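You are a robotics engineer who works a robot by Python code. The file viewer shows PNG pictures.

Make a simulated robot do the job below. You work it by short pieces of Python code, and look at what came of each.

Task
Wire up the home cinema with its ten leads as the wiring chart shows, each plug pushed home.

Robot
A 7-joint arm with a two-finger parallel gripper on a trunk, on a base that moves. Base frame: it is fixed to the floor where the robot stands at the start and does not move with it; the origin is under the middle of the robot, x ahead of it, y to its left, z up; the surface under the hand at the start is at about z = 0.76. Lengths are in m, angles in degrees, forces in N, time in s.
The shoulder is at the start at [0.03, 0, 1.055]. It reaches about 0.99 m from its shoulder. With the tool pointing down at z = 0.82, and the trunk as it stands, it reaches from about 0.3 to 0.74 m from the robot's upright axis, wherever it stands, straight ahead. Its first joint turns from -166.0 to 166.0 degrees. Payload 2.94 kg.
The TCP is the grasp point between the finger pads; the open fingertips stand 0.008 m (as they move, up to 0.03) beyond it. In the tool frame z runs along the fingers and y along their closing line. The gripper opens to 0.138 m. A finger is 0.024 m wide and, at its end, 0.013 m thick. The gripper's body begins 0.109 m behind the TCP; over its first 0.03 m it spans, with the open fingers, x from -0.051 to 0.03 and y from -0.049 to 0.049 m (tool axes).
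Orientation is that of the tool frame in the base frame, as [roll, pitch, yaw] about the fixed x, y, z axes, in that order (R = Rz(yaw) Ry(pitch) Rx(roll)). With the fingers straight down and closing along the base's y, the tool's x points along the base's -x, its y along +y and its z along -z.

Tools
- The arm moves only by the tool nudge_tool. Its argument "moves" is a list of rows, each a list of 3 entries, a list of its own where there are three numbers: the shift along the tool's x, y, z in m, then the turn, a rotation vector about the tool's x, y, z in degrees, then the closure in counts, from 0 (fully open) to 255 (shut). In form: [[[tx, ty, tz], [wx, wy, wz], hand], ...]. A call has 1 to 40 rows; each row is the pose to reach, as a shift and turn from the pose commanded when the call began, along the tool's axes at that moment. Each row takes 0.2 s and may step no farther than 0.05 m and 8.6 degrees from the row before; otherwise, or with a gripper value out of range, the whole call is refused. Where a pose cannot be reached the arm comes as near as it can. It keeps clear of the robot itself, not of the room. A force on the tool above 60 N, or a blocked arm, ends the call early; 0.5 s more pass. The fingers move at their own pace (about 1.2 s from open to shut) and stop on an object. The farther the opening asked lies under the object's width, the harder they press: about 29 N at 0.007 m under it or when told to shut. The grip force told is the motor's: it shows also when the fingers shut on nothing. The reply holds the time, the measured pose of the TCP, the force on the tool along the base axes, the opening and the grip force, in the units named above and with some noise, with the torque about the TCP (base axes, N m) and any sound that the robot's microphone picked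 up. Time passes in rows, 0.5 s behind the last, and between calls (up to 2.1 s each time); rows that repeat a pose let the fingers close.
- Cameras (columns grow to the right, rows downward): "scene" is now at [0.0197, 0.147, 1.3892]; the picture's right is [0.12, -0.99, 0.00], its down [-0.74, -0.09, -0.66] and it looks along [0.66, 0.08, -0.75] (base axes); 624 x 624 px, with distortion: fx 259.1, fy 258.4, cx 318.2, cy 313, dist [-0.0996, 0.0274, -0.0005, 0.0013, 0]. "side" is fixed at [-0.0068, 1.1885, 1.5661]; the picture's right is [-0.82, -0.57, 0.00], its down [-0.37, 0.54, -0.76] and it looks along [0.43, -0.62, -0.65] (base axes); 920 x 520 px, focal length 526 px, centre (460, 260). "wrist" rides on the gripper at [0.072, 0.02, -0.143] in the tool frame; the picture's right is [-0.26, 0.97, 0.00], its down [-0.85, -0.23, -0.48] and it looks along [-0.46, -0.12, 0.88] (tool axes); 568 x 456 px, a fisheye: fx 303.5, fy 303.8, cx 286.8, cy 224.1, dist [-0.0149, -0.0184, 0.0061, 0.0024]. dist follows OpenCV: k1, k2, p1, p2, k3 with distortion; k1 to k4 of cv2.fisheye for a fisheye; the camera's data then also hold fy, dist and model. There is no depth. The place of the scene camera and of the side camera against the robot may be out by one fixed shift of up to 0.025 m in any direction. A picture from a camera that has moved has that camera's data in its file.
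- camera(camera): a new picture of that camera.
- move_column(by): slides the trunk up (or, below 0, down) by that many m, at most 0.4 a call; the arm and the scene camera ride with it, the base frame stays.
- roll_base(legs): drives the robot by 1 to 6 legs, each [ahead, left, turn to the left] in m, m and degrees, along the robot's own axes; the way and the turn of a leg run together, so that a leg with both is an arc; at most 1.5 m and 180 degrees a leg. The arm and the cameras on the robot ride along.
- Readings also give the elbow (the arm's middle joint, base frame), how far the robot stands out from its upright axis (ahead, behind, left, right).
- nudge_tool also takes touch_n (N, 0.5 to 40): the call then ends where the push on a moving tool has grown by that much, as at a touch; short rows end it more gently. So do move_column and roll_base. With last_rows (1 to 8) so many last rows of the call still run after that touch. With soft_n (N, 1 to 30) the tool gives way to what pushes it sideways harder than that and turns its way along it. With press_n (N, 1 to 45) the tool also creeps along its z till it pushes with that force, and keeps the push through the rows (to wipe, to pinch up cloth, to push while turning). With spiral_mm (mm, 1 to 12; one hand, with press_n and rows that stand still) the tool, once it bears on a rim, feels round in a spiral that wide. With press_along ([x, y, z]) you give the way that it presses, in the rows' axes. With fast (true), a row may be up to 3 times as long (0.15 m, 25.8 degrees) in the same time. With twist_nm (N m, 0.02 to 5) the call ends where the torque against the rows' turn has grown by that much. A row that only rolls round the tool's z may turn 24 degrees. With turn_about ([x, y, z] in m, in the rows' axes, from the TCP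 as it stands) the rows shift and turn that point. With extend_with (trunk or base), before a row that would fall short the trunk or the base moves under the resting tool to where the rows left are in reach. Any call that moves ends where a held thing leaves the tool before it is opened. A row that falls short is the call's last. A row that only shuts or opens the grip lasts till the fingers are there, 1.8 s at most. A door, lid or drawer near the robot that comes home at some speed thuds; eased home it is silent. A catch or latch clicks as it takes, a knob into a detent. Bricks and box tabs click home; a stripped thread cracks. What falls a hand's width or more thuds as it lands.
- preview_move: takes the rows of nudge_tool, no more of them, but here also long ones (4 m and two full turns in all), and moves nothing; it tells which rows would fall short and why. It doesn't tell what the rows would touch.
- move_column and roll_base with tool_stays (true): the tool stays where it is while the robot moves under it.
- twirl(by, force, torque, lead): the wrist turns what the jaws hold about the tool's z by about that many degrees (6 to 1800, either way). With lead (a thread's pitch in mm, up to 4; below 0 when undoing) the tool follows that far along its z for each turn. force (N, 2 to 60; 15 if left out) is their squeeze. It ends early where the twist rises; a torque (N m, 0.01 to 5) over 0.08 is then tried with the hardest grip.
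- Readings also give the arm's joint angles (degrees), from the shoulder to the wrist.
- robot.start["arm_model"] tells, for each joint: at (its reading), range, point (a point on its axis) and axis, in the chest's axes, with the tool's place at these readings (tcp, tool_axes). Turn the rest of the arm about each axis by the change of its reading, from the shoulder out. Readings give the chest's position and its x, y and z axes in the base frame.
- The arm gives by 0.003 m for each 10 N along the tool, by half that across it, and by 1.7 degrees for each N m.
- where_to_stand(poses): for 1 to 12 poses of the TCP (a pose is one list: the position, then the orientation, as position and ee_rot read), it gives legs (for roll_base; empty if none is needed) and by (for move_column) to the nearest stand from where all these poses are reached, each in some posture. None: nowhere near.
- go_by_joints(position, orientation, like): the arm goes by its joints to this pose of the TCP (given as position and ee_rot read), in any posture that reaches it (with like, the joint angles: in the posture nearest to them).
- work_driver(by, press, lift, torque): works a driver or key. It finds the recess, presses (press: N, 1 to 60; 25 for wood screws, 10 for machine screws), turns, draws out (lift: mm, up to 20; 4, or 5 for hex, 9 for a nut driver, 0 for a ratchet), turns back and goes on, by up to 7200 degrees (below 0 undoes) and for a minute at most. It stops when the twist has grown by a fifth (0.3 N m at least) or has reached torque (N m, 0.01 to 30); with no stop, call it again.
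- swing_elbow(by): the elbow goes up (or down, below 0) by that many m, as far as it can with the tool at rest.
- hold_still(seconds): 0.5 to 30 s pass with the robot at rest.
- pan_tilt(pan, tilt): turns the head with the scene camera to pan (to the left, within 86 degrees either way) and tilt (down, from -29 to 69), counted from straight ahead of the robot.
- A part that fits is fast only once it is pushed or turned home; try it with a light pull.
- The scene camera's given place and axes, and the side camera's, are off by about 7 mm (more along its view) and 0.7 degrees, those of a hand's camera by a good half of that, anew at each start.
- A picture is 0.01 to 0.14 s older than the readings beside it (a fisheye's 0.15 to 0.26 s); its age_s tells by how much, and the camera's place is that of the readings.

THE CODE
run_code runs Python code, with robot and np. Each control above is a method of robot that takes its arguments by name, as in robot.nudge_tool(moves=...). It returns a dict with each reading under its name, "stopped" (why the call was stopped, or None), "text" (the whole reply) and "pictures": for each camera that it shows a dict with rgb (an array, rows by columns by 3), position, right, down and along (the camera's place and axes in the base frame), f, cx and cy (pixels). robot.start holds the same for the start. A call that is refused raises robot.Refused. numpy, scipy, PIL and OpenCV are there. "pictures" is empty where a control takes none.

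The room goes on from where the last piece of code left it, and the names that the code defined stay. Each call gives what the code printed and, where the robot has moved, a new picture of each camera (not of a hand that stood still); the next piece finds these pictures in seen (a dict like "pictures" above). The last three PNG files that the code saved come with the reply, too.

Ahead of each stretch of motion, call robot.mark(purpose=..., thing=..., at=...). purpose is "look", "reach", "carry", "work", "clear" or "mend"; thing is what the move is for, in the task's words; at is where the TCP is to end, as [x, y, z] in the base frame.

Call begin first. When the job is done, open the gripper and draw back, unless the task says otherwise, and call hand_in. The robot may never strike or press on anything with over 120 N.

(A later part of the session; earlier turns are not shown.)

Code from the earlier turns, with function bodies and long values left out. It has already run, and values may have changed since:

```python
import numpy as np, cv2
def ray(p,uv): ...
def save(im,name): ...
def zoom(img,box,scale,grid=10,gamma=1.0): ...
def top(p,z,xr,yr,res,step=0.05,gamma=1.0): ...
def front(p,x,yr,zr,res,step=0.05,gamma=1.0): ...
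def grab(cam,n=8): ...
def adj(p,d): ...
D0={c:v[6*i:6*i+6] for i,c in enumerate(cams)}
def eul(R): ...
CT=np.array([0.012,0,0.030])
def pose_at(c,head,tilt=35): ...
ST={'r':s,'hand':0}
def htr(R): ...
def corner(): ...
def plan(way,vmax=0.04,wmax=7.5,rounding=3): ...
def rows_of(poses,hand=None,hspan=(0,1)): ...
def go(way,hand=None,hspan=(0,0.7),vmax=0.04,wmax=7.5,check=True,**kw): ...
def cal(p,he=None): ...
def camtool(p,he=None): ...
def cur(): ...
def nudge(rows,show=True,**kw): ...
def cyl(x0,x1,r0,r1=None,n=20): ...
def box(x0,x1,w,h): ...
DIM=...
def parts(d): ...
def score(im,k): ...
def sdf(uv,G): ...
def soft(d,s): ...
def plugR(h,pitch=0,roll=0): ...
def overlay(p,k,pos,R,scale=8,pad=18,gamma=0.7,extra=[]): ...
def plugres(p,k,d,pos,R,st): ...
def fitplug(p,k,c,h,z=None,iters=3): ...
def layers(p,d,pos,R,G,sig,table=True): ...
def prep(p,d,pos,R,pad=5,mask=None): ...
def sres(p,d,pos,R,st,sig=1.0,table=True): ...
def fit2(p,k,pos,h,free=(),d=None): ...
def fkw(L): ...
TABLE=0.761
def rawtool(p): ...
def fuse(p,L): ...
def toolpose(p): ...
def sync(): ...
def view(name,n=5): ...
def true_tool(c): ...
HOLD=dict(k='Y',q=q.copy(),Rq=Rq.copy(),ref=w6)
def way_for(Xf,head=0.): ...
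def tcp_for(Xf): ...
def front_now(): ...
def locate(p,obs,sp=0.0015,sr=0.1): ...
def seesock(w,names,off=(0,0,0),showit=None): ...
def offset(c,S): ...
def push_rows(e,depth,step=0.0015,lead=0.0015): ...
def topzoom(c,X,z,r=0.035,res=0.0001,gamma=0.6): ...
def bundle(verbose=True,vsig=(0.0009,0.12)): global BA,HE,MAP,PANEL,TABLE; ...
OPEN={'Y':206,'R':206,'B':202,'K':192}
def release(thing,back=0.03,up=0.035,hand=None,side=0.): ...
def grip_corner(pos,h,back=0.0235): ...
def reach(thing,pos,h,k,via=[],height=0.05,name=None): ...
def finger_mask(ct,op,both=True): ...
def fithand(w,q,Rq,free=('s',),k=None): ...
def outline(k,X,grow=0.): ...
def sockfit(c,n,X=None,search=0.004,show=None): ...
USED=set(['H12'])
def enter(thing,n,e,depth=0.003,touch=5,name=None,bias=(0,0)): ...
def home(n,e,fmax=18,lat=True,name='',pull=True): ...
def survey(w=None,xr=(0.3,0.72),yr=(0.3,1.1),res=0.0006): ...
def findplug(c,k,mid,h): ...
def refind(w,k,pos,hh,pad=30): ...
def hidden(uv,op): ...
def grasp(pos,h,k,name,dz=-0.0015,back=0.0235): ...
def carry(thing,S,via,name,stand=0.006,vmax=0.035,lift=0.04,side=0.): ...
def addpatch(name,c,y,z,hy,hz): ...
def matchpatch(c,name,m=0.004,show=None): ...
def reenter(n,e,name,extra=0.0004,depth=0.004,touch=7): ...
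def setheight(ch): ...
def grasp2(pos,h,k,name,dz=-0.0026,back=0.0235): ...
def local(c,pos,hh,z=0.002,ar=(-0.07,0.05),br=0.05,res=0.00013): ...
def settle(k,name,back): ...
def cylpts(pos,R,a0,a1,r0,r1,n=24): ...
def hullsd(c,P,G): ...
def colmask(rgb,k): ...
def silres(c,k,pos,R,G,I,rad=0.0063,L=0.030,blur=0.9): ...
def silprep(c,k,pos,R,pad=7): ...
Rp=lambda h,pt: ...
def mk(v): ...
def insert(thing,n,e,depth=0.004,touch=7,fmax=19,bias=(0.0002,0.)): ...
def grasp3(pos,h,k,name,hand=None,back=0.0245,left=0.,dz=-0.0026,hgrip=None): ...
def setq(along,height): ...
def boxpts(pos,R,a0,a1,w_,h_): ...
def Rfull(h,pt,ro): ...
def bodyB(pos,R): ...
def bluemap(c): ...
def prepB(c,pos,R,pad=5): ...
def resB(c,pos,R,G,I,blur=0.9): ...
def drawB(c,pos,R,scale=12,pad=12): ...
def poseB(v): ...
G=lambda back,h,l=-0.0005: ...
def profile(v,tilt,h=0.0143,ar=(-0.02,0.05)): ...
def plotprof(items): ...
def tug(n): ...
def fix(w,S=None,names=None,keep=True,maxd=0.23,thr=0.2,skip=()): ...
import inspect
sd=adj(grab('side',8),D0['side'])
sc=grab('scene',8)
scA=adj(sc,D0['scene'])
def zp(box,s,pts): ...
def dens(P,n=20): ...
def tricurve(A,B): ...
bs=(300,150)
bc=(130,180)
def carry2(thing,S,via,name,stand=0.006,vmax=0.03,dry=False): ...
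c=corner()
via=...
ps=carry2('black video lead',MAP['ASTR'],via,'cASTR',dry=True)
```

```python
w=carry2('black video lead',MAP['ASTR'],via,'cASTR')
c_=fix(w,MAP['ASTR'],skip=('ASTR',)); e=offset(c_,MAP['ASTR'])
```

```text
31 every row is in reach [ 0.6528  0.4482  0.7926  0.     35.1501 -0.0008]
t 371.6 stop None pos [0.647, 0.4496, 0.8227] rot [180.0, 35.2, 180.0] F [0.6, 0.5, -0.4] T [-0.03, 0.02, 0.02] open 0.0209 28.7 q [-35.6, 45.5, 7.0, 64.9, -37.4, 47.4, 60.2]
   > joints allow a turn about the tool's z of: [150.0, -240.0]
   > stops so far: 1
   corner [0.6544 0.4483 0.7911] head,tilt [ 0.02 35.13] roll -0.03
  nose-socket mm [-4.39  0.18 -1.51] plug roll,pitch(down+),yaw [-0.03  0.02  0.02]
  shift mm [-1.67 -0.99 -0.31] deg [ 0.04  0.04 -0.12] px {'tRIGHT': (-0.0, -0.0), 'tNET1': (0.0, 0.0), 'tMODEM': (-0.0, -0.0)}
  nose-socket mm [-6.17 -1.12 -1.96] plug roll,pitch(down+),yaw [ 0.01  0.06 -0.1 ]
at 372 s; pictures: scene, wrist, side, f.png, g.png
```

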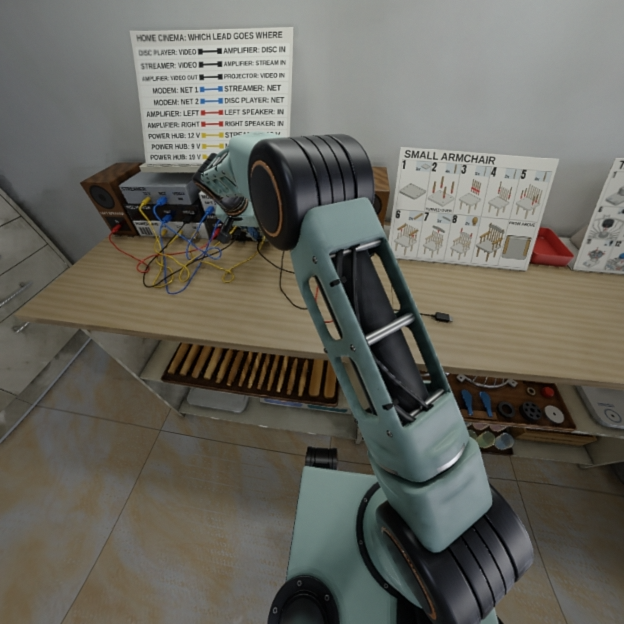

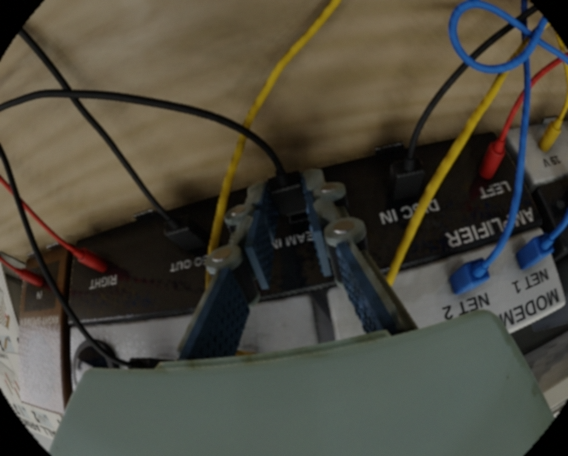

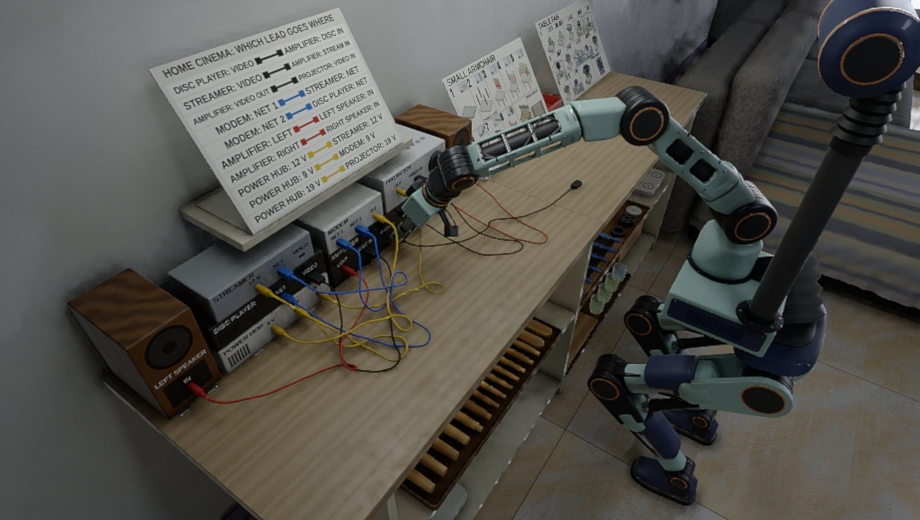

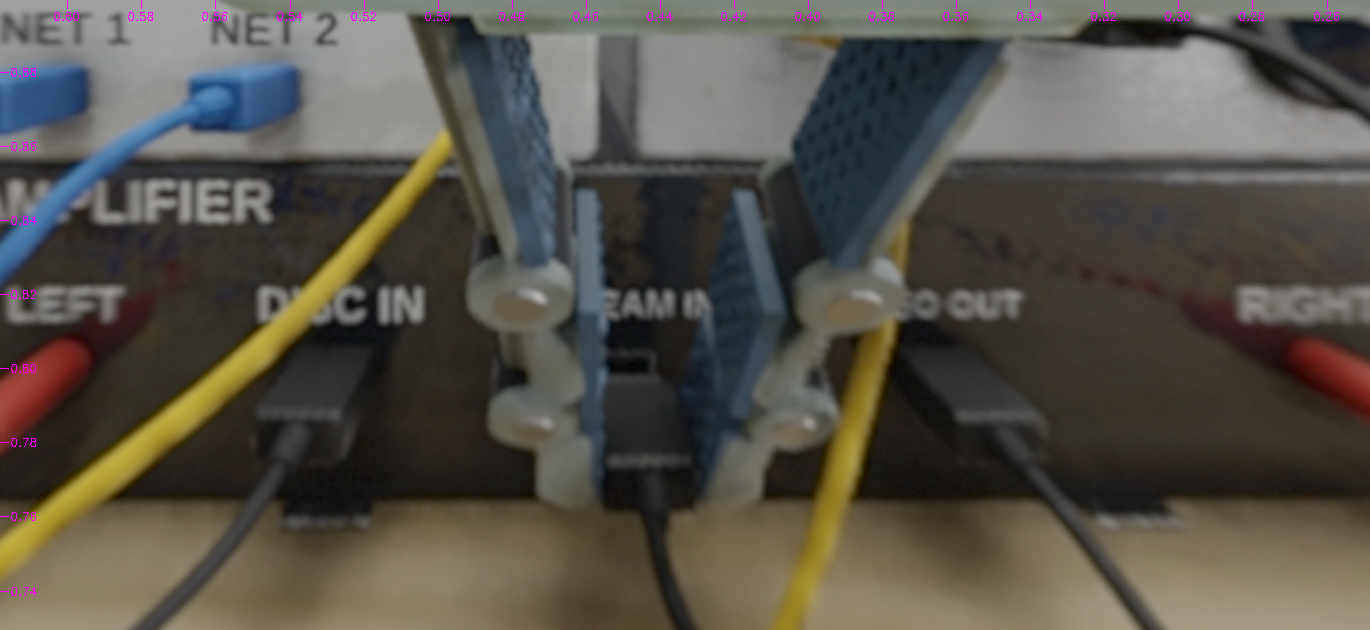

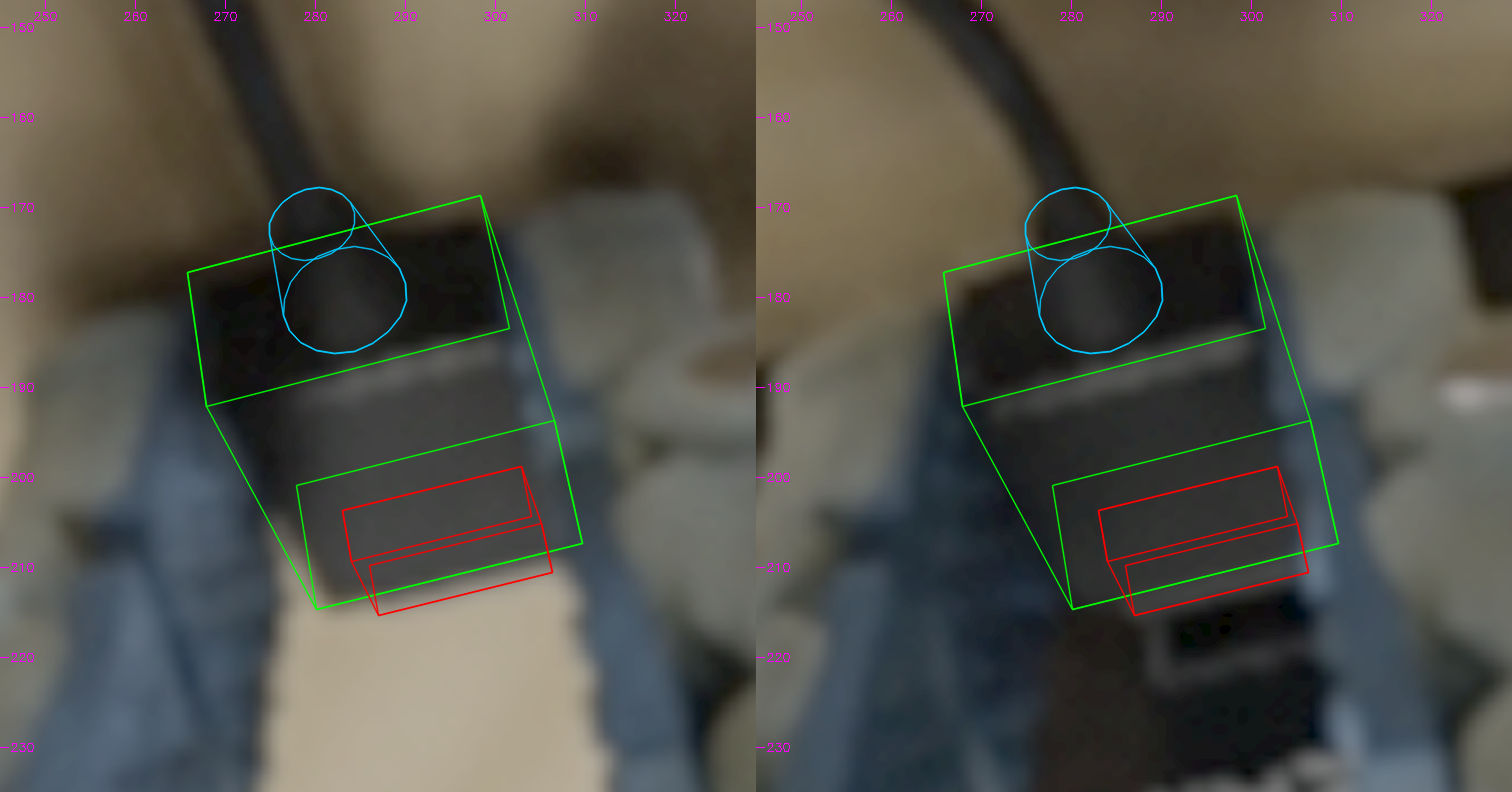

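```python
r,e=insert('black video lead','ASTR',e,bias=(0.0001,0.0005))
```

```text
shift mm [-0.02 -0.74 -0.24] deg [ 0.08  0.02 -0.08] px {'tRIGHT': (-0.0, -0.0), 'tNET2': (0.0, 0.1), 'tNET1': (0.0, 0.0), 'tMODEM': (-0.0, -0.1)}
  nose-socket mm [-4.35  1.04  0.75] plug roll,pitch(down+),yaw [ 0.02 -0.   -0.09]
t 373.8 stop None pos [0.6531, 0.4488, 0.8252] rot [180.0, 34.9, -179.9] F [-4.7, -1.8, 2.3] T [-0.02, 0.04, -0.05] open 0.0209 28.7 q [-35.2, 46.5, 7.4, 62.6, -36.8, 48.5, 58.8]
   > joints allow a turn about the tool's z of: [150.0, -240.0]
   > stops so far: 1
   corner [0.6599 0.4489 0.7939] head,tilt [ 0.02 34.94] roll -0.06
  shift mm [-0.52 -0.34 -0.55] deg [ 0.03  0.04 -0.08] px {'tRIGHT': (-0.0, -0.0), 'tNET2': (0.0, 0.1), 'tNET1': (0.0, -0.0), 'tMODEM': (-0.0, -0.1)}
  nose-socket mm [0.46 0.25 0.49] plug roll,pitch(down+),yaw [-0.03  0.25 -0.06]
NOT CLEARLY IN
at 374 s; pictures: scene, wrist, side, g.png
```

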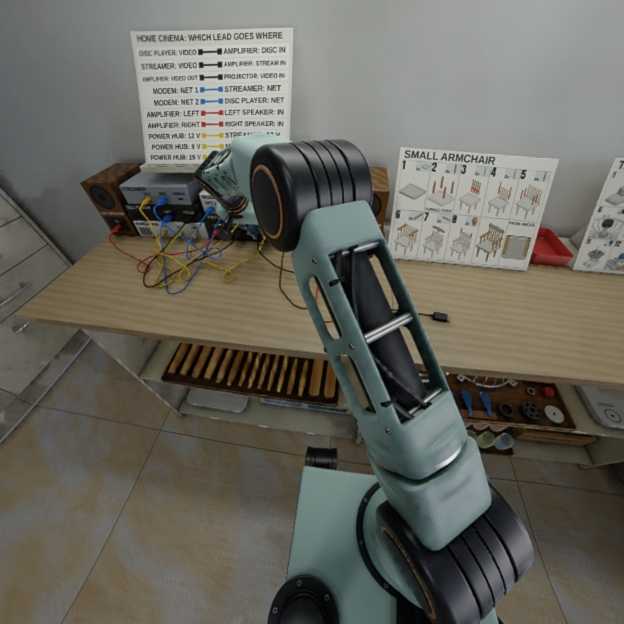

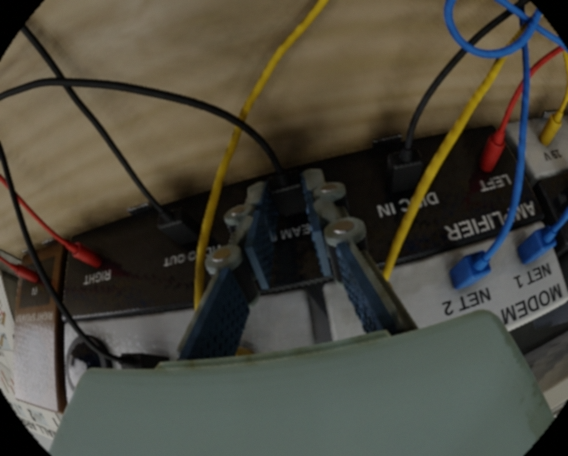

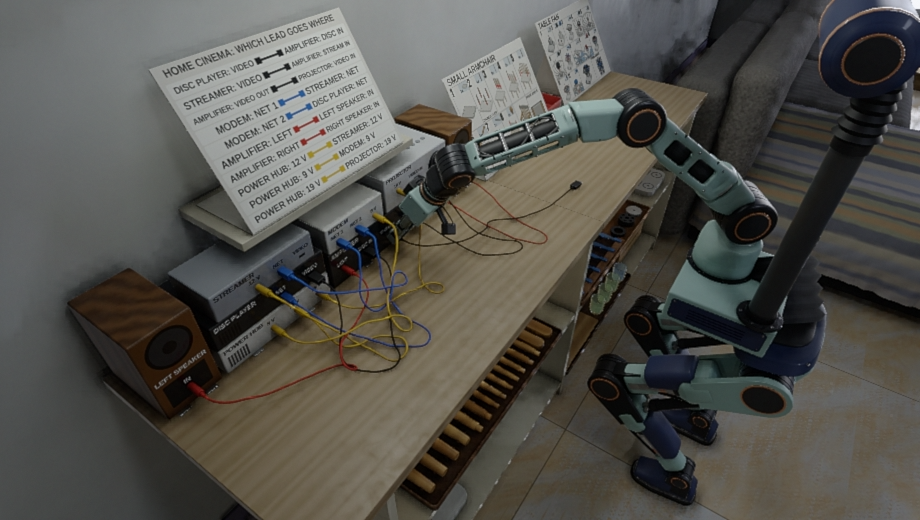

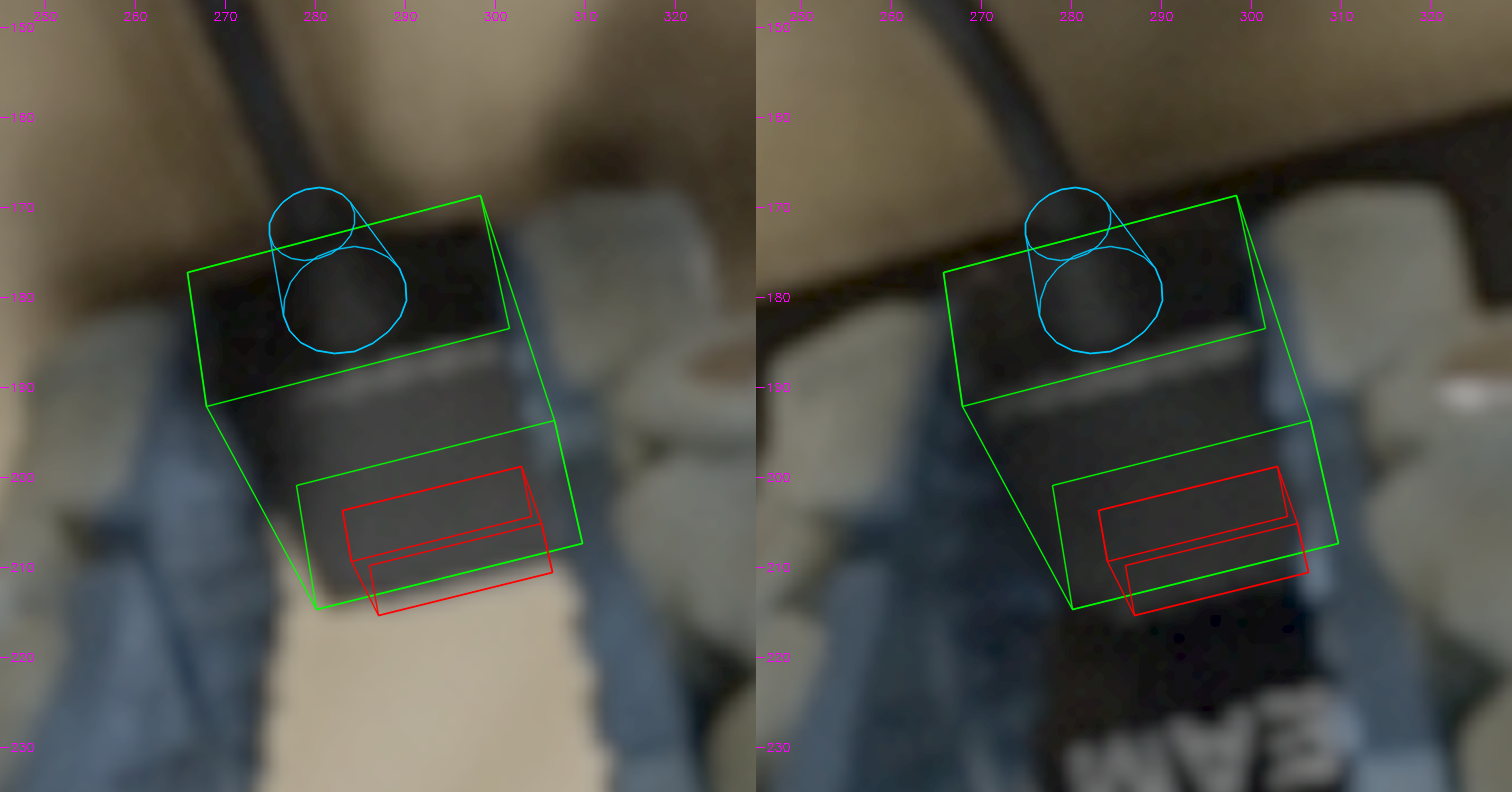

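```python
r,e=home('ASTR',np.array(e)-[0,0.0001,0.0007],19)
print(USED)
```

```text
t 376.3 stop stopped in row 8: the force on the tool changed by as much as was asked; the commanded pose now lies on the row's line, as far along as the tool got pos [0.6589, 0.4483, 0.8241] rot [-179.6, 34.3, -179.9] F [-4.1, -0.8, 0.3] T [-0.01, 0.05, 0.04] open 0.0209 29.4 q [-34.9, 48.0, 7.8, 59.5, -36.0, 50.4, 57.2]
   > joints allow a turn about the tool's z of: [150.0, -240.0]
   > heard: snap
   > stops so far: 1
   > stopped in row 8: the force on the tool changed by as much as was asked; the commanded pose now lies on the row's line, as far along as the tool got
   corner [0.6657 0.4492 0.7942] head,tilt [-0.15 34.34] roll -0.36
  shift mm [-0.27 -0.51 -0.59] deg [ 0.    0.04 -0.07] px {'tRIGHT': (-0.0, -0.0), 'tNET2': (0.0, 0.1), 'tNET1': (-0.0, -0.1)}
  nose-socket mm [6.59 0.25 0.43] plug roll,pitch(down+),yaw [-0.36  0.85 -0.22]
t 376.9 stop None pos [0.6584, 0.4492, 0.8237] rot [179.7, 35.6, 179.7] F [4.1, 1.8, 0.7] T [0.06, -0.15, 0.07] open 0.0209 28.6 q [-35.3, 46.8, 6.9, 62.4, -37.0, 47.6, 59.1]
   > joints allow a turn about the tool's z of: [150.0, -240.0]
   > stops so far: 1
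   corner [0.6657 0.4495 0.7932] head,tilt [-0.03 35.61] roll 0.28
  shift mm [ 0.16 -0.56 -0.33] deg [-0.03  0.03 -0.18] px {'tRIGHT': (-0.0, -0.0), 'tNET2': (0.1, 0.1), 'tNET1': (-0.1, 0.0), 'tMODEM': (-0.0, -0.1)}
  nose-socket mm [6.9  0.13 0.47] plug roll,pitch(down+),yaw [ 0.25 -0.43 -0.21]
{'DNET', 'ASTR', 'ARIGHT', 'ADISC', 'DVID', 'AVOUT', 'H19', 'H9', 'SNET', 'LS', 'P19', 'H12', 'MN2', 'ALEFT', 'MN1', 'RS', 'S12', 'PVID', 'M9'}
at 377 s; pictures: scene, wrist, side, g.png
```

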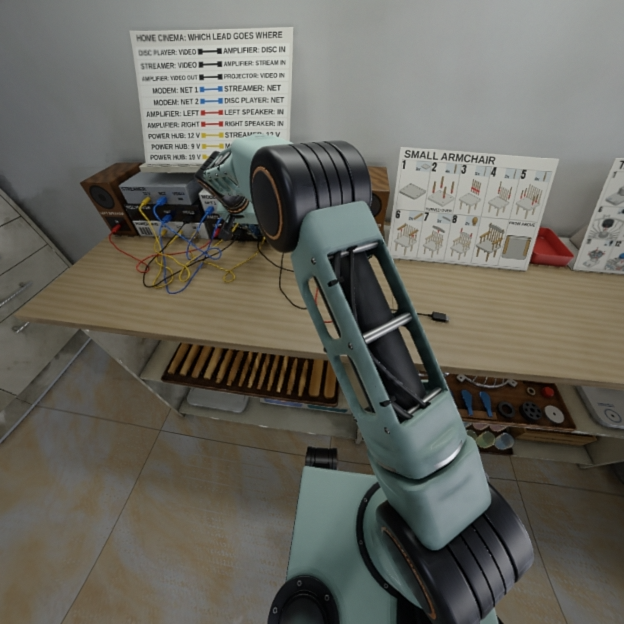

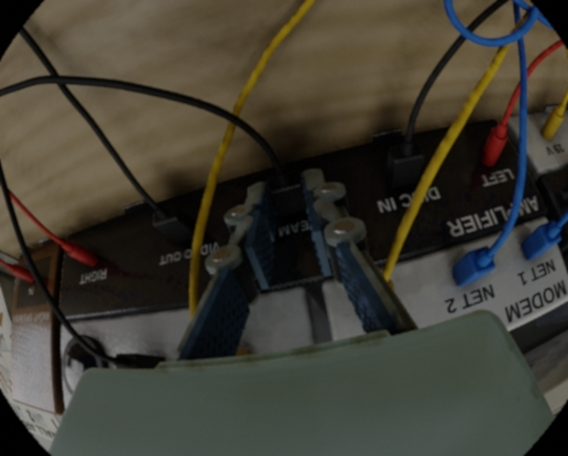

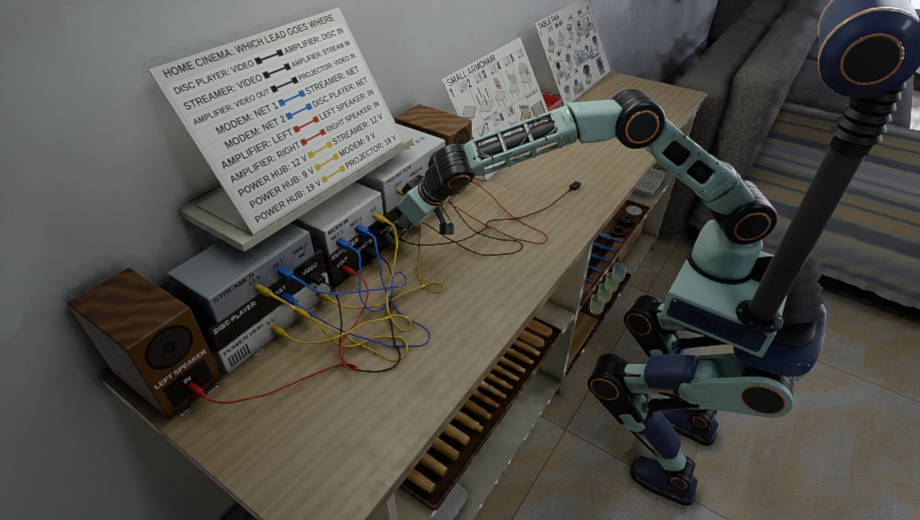

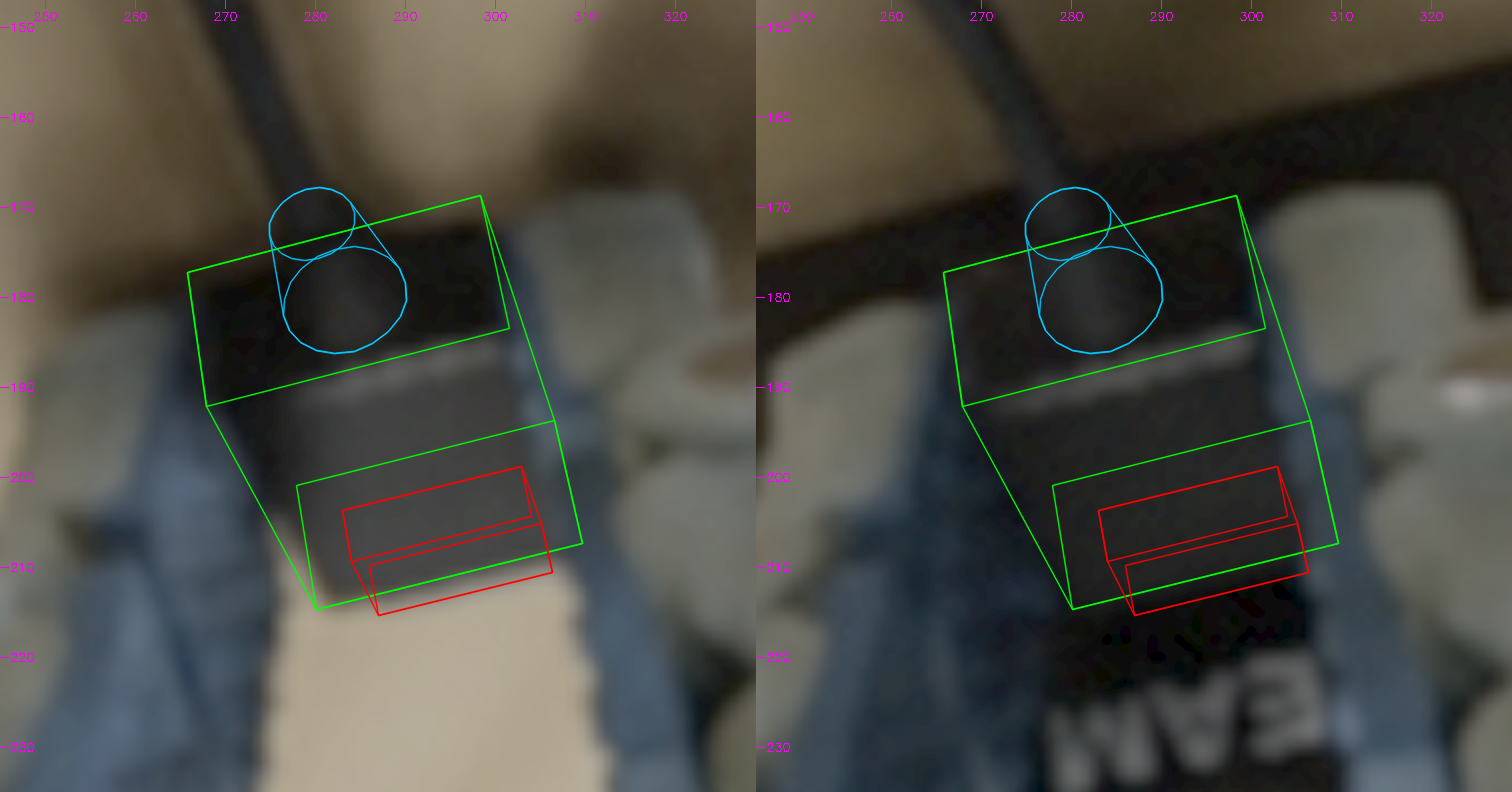

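```python
sd=adj(grab('side',8),D0['side']); sc=grab('scene',8); scA=adj(sc,D0['scene'])
save(np.hstack([top(sd,TABLE+0.005,(0.38,0.62),(-0.15,0.2),0.0005,0.05,0.7),top(scA,TABLE+0.005,(0.38,0.62),(-0.15,0.2),0.0005,0.05,0.7)]),'a.png')
save(np.hstack([zoom(sd['rgb'],(545,165,605,215),12,10,0.7),zoom(sc['rgb'],(410,292,470,342),12,10,0.7)]),'b.png')
print(DIM['K'],OPEN)
```

```text
{'L': 0.03, 'w': 0.0205, 'h': 0.011, 'nl': 0.0092, 'nw': 0.014, 'nh': 0.0045, 'round': 0, 'bl': 0.009} {'Y': 207, 'R': 207, 'B': 207, 'K': 194}
at 377 s; pictures: a.png, b.png
```

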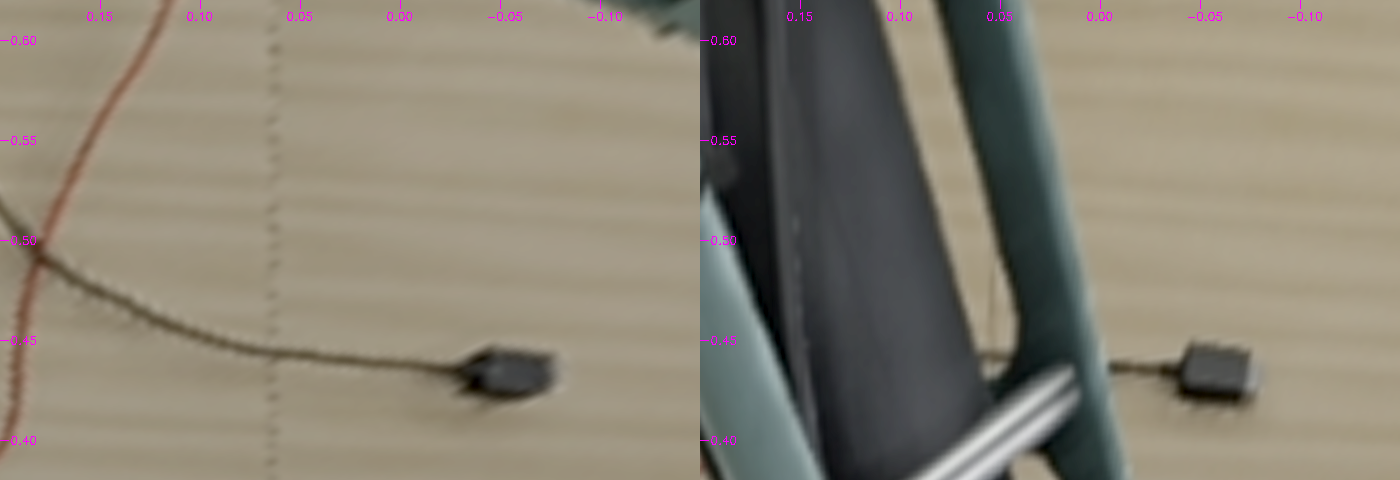

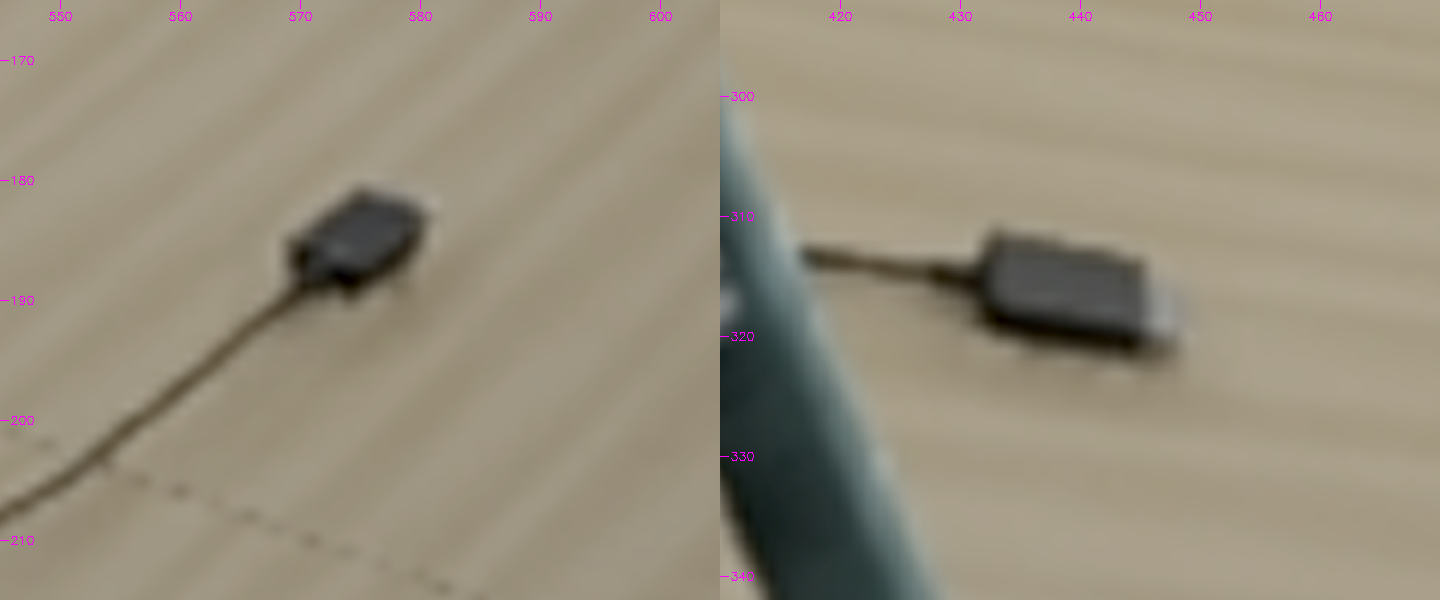

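```python
pos,hh=findplug(scA,'K',np.array([0.434,-0.056]),-93)
print(pos,hh)
save(overlay(scA,'K',pos,plugR(hh),14,14),'a.png')
p2,h2=findplug(sd,'K',np.array([0.434,-0.056]),-93); print(p2,h2)
g=grip_corner(pos,hh); print(g)
c=corner(); 
way=[(c[0]-0.028,c[1],c[2]+0.042,0,35),(0.595,0.448,0.89,0,35),(0.535,0.38,0.90,-12,35),(0.47,0.16,0.865,-58,35),(g[0],g[1]+0.03,TABLE+0.065,hh+4,35),(g[0],g[1],TABLE+0.045,hh,35)]
ps=plan(way,0.04)
rows=rows_of(ps); print(len(rows),robot.preview_move(moves=rows)['text'])
for p,R in ps: print(np.round(p+R@CT,3),np.round(htr(R),1))
```

```text
plug K [ 0.431  -0.0713  0.7657] -94.5 rms 11.0
[ 0.431  -0.0713  0.7657] -94.46800865852374
  plug K [ 0.4318 -0.0681  0.7657] -89.7 rms 12.1
[ 0.4318 -0.0681  0.7657] -89.73075172669691
[ 0.4329 -0.0479  0.7657]
20 every row is in reach
[0.656 0.45  0.807] [-0.  35.4]
[0.639 0.449 0.832] [-0.  35.1]
[0.617 0.449 0.862] [-0. 35.]
[0.59  0.438 0.886] [-1.8 35. ]
[0.564 0.413 0.895] [-6.2 35. ]
[0.544 0.381 0.896] [-12.2  35. ]
[0.528 0.347 0.893] [-19.1  35. ]
[0.516 0.312 0.889] [-26.2  35. ]
[0.505 0.278 0.884] [-33.2  35. ]
[0.495 0.244 0.878] [-40.3  35. ]
[0.485 0.21  0.872] [-47.4  35. ]
[0.476 0.175 0.866] [-54.5  35. ]
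[0.467 0.139 0.859] [-61.5  35. ]
[0.458 0.103 0.852] [-68.4  35. ]
[0.451 0.067 0.844] [-75.  35.]
[0.443 0.031 0.836] [-81.6  35. ]
[ 0.436 -0.005  0.826] [-87.9  35. ]
[ 0.433 -0.033  0.815] [-92.4  35. ]
[ 0.433 -0.046  0.807] [-94.2  35. ]
[ 0.433 -0.048  0.805] [-94.5  35. ]
at 377 s; pictures: scene, wrist, side, a.png
```

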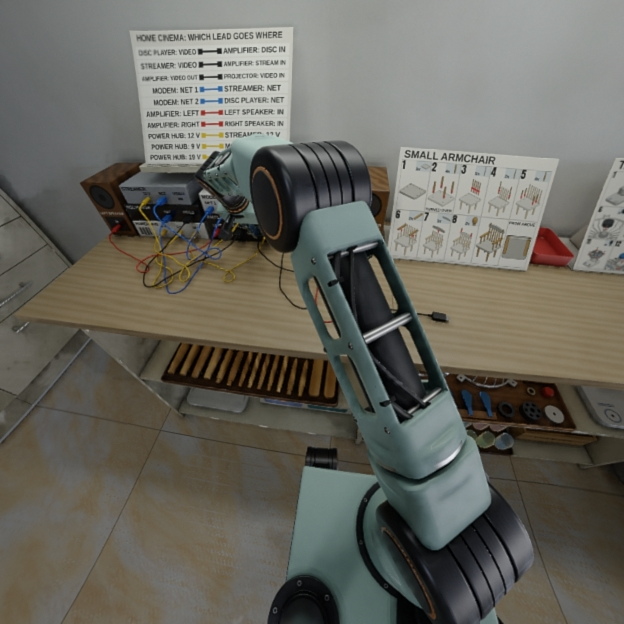

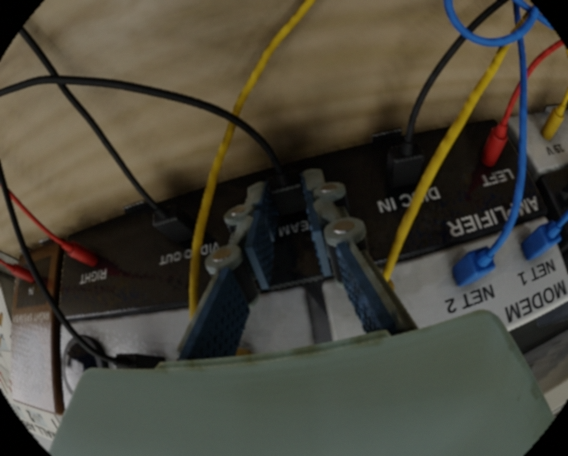

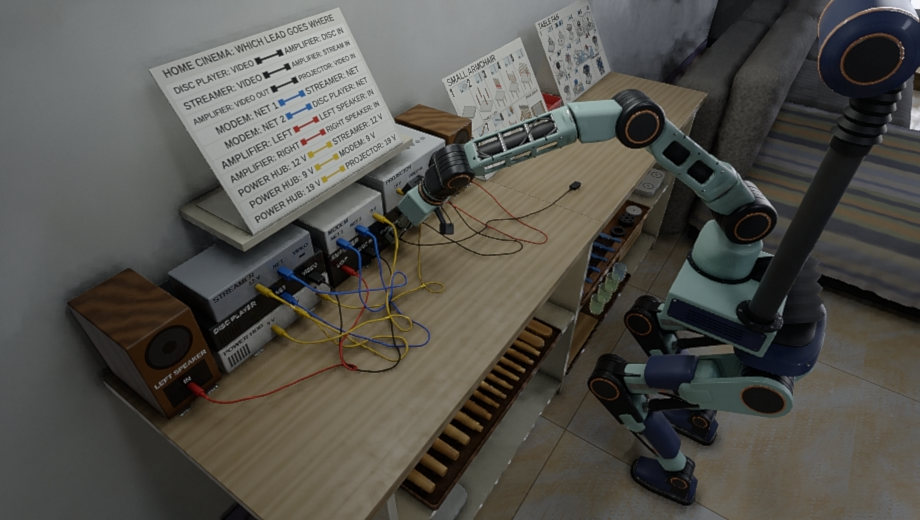

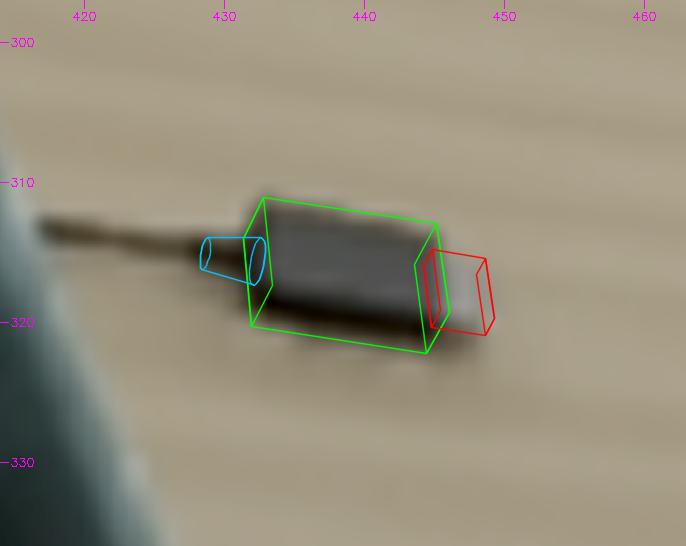

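```python
release('black video lead',0.034,0.052)
w=reach('black video lead',pos,hh,'K',via=[(0.59,0.448,0.895,0,35),(0.535,0.38,0.905,-12,35),(0.47,0.16,0.865,-58,35),(g[0],g[1]+0.03,TABLE+0.065,hh+4,35)],height=0.045,name='preK3b')
pos,hh=refind(w,'K',pos,hh,45); print(pos,hh)
save(local(cal(w),pos,hh,0.011),'b.png')
```

```text
t 379.2 stop None pos [0.6205, 0.4493, 0.8771] rot [-179.8, 35.3, -179.9] F [0.4, 0.5, 0.3] T [0.0, 0.04, 0.0] open 0.0332 0.1 q [-37.0, 39.7, 7.4, 66.3, -35.9, 52.1, 59.0]
   > joints allow a turn about the tool's z of: [150.0, -240.0]
   > stops so far: 1
   corner [0.6282 0.4492 0.8451] head,tilt [-0.03 35.24] roll -0.25
t 383.1 stop None pos [0.4319, -0.0421, 0.8355] rot [-179.8, 35.0, 85.4] F [0.5, 0.6, 0.1] T [0.03, 0.03, -0.03] open 0.0332 0.1 q [-24.8, 17.5, -19.7, 109.9, -31.9, 64.7, 117.4]
   > joints allow a turn about the tool's z of: [60.0, -300.0]
   > stops so far: 1
   corner [ 0.433  -0.0485  0.8051] head,tilt [-94.63  35.1 ] roll -0.20
  plug K [ 0.4356 -0.0669  0.7657] -97.0 rms 10.6
[ 0.4356 -0.0669  0.7657] -97.01525408846656
at 383 s; pictures: scene, wrist, side, a.png, b.png
```

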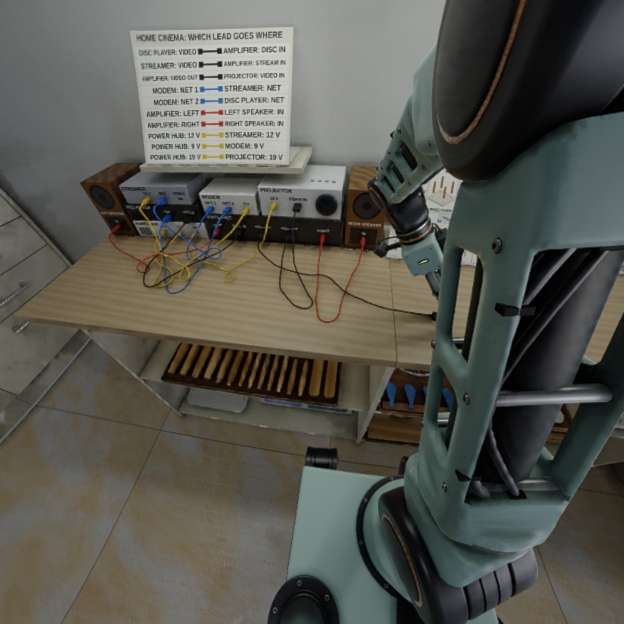

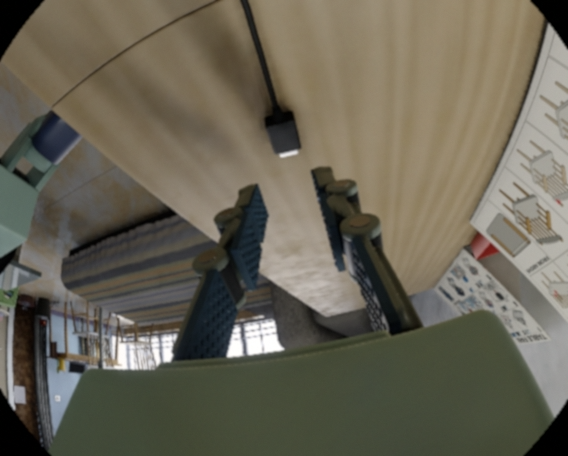

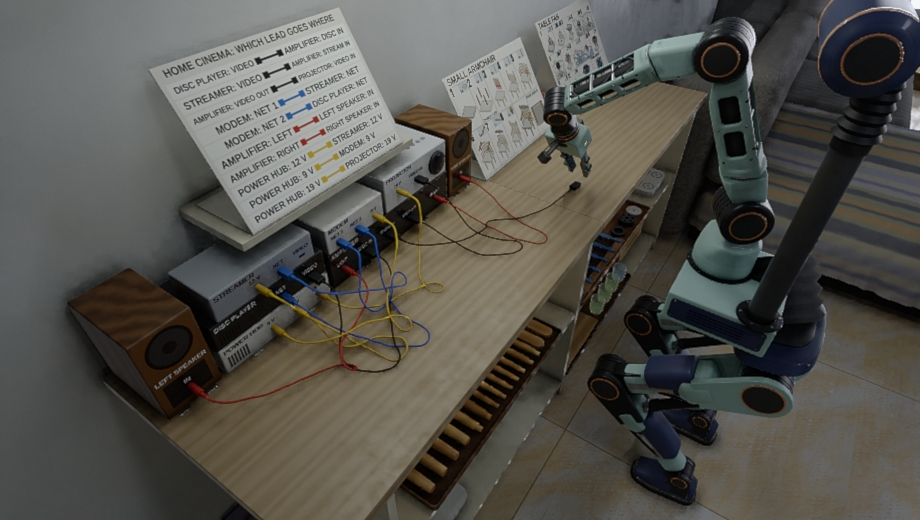

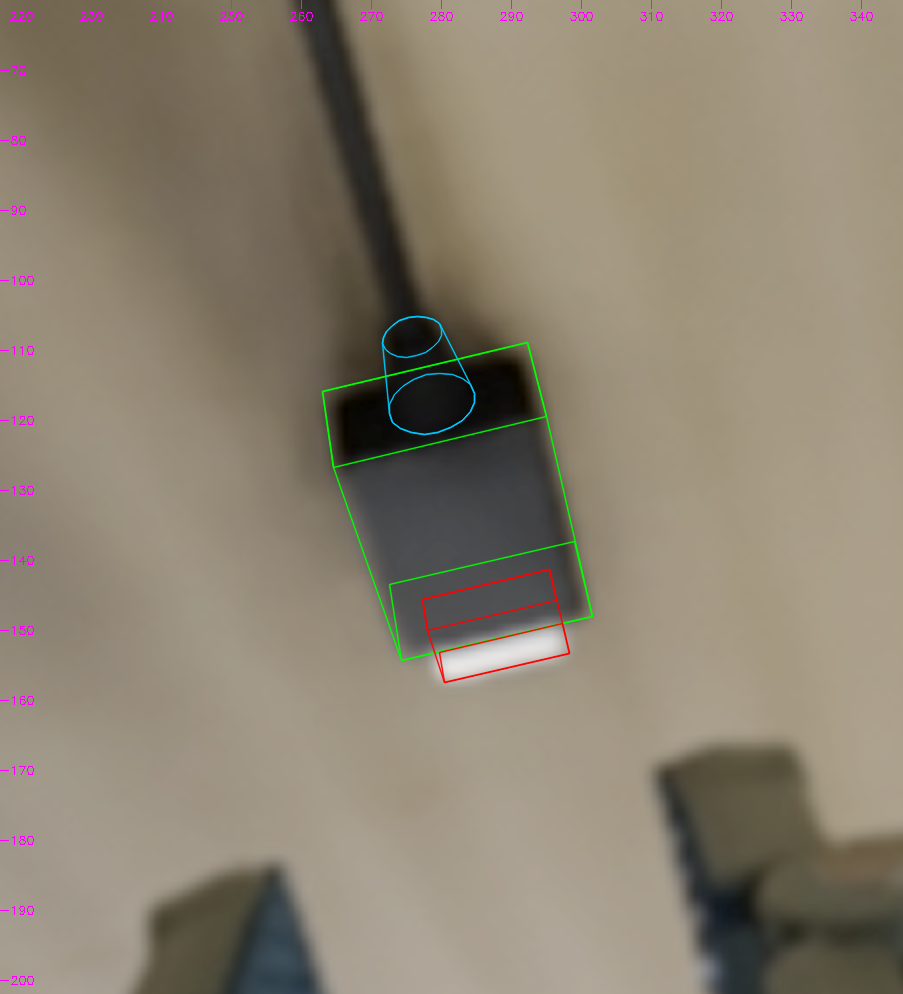

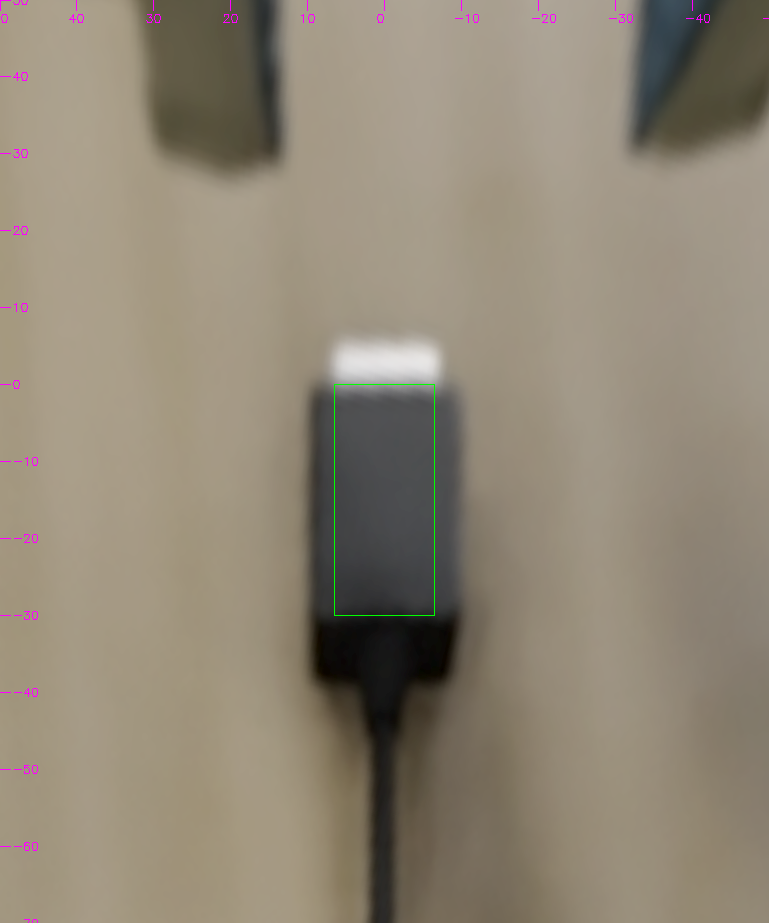

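```python
w=grasp3(pos,hh,'K','gK3b',back=0.0245)
print(ST['r']['text'])
Sv=MAP['SVID']; e_=way_for(Sv); p_,R_=pose_at(e_[:3],0,35)
print(robot.where_to_stand(poses=[[list(map(float,p_)),list(map(float,eul(R_)))]])['text'])
```

```text
t 385.0 stop None pos [0.4408, -0.035, 0.7916] rot [179.8, 35.2, 83.1] F [-1.8, 0.8, 4.2] T [-0.01, 0.07, 0.0] open 0.0213 29.2 q [-24.8, 23.6, -19.6, 110.1, -30.8, 60.3, 122.0]
   > joints allow a turn about the tool's z of: [130.0, -310.0]
   > stops so far: 1
   corner [ 0.4399 -0.042   0.7596] head,tilt [-96.85  35.21] roll 0.09
  in hand {'s': np.float64(0.91)} rms 9.5
  corner is 25.4 mm behind the front
  axis height 6.8 -> 6.9
clock: 385.0
position: [0.4408, -0.035, 0.7916]
ee_rot: [179.8, 35.2, 83.1]
force: [-1.8, 0.8, 4.2]
torque: [-0.01, 0.07, 0.0]
opening: 0.0213
grip_force: 29.2
joint angles: [-24.8, 23.6, -19.6, 110.1, -30.8, 60.3, 122.0]
elbow: [0.1758, 0.1118, 1.2244]
joints allow a turn about the tool's z of: [130.0, -310.0]
trunk travel left (down, up): [-0.125, 0.329]
robot x, y, heading: [-0.0173, 0.052, 0.5]
stands out: [0.525, 0.283, 0.283, 0.283]
chest position: [-0.0157, 0.0499, 0.9056]
chest axes: [[1.0, 0.0085, 0.0004], [-0.0085, 1.0, -0.0001], [-0.0004, 0.0001, 1.0]]
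head pan, tilt: [6.9, 48.4]
stops so far: 1
Traceback (most recent call last):
  File "code156", line 4, in <module>
    print(robot.where_to_stand(poses=[[list(map(float,p_)),list(map(float,eul(R_)))]])['text'])
          ~~~~~~~~~~~~~~~~~~~~^^^^^^^^^^^^^^^^^^^^^^^^^^^^^^^^^^^^^^^^^^^^^^^^^^^^^^^^
Refused: a pose must be a list of 6 entries
at 385 s; pictures: scene, wrist, side, g.png
```

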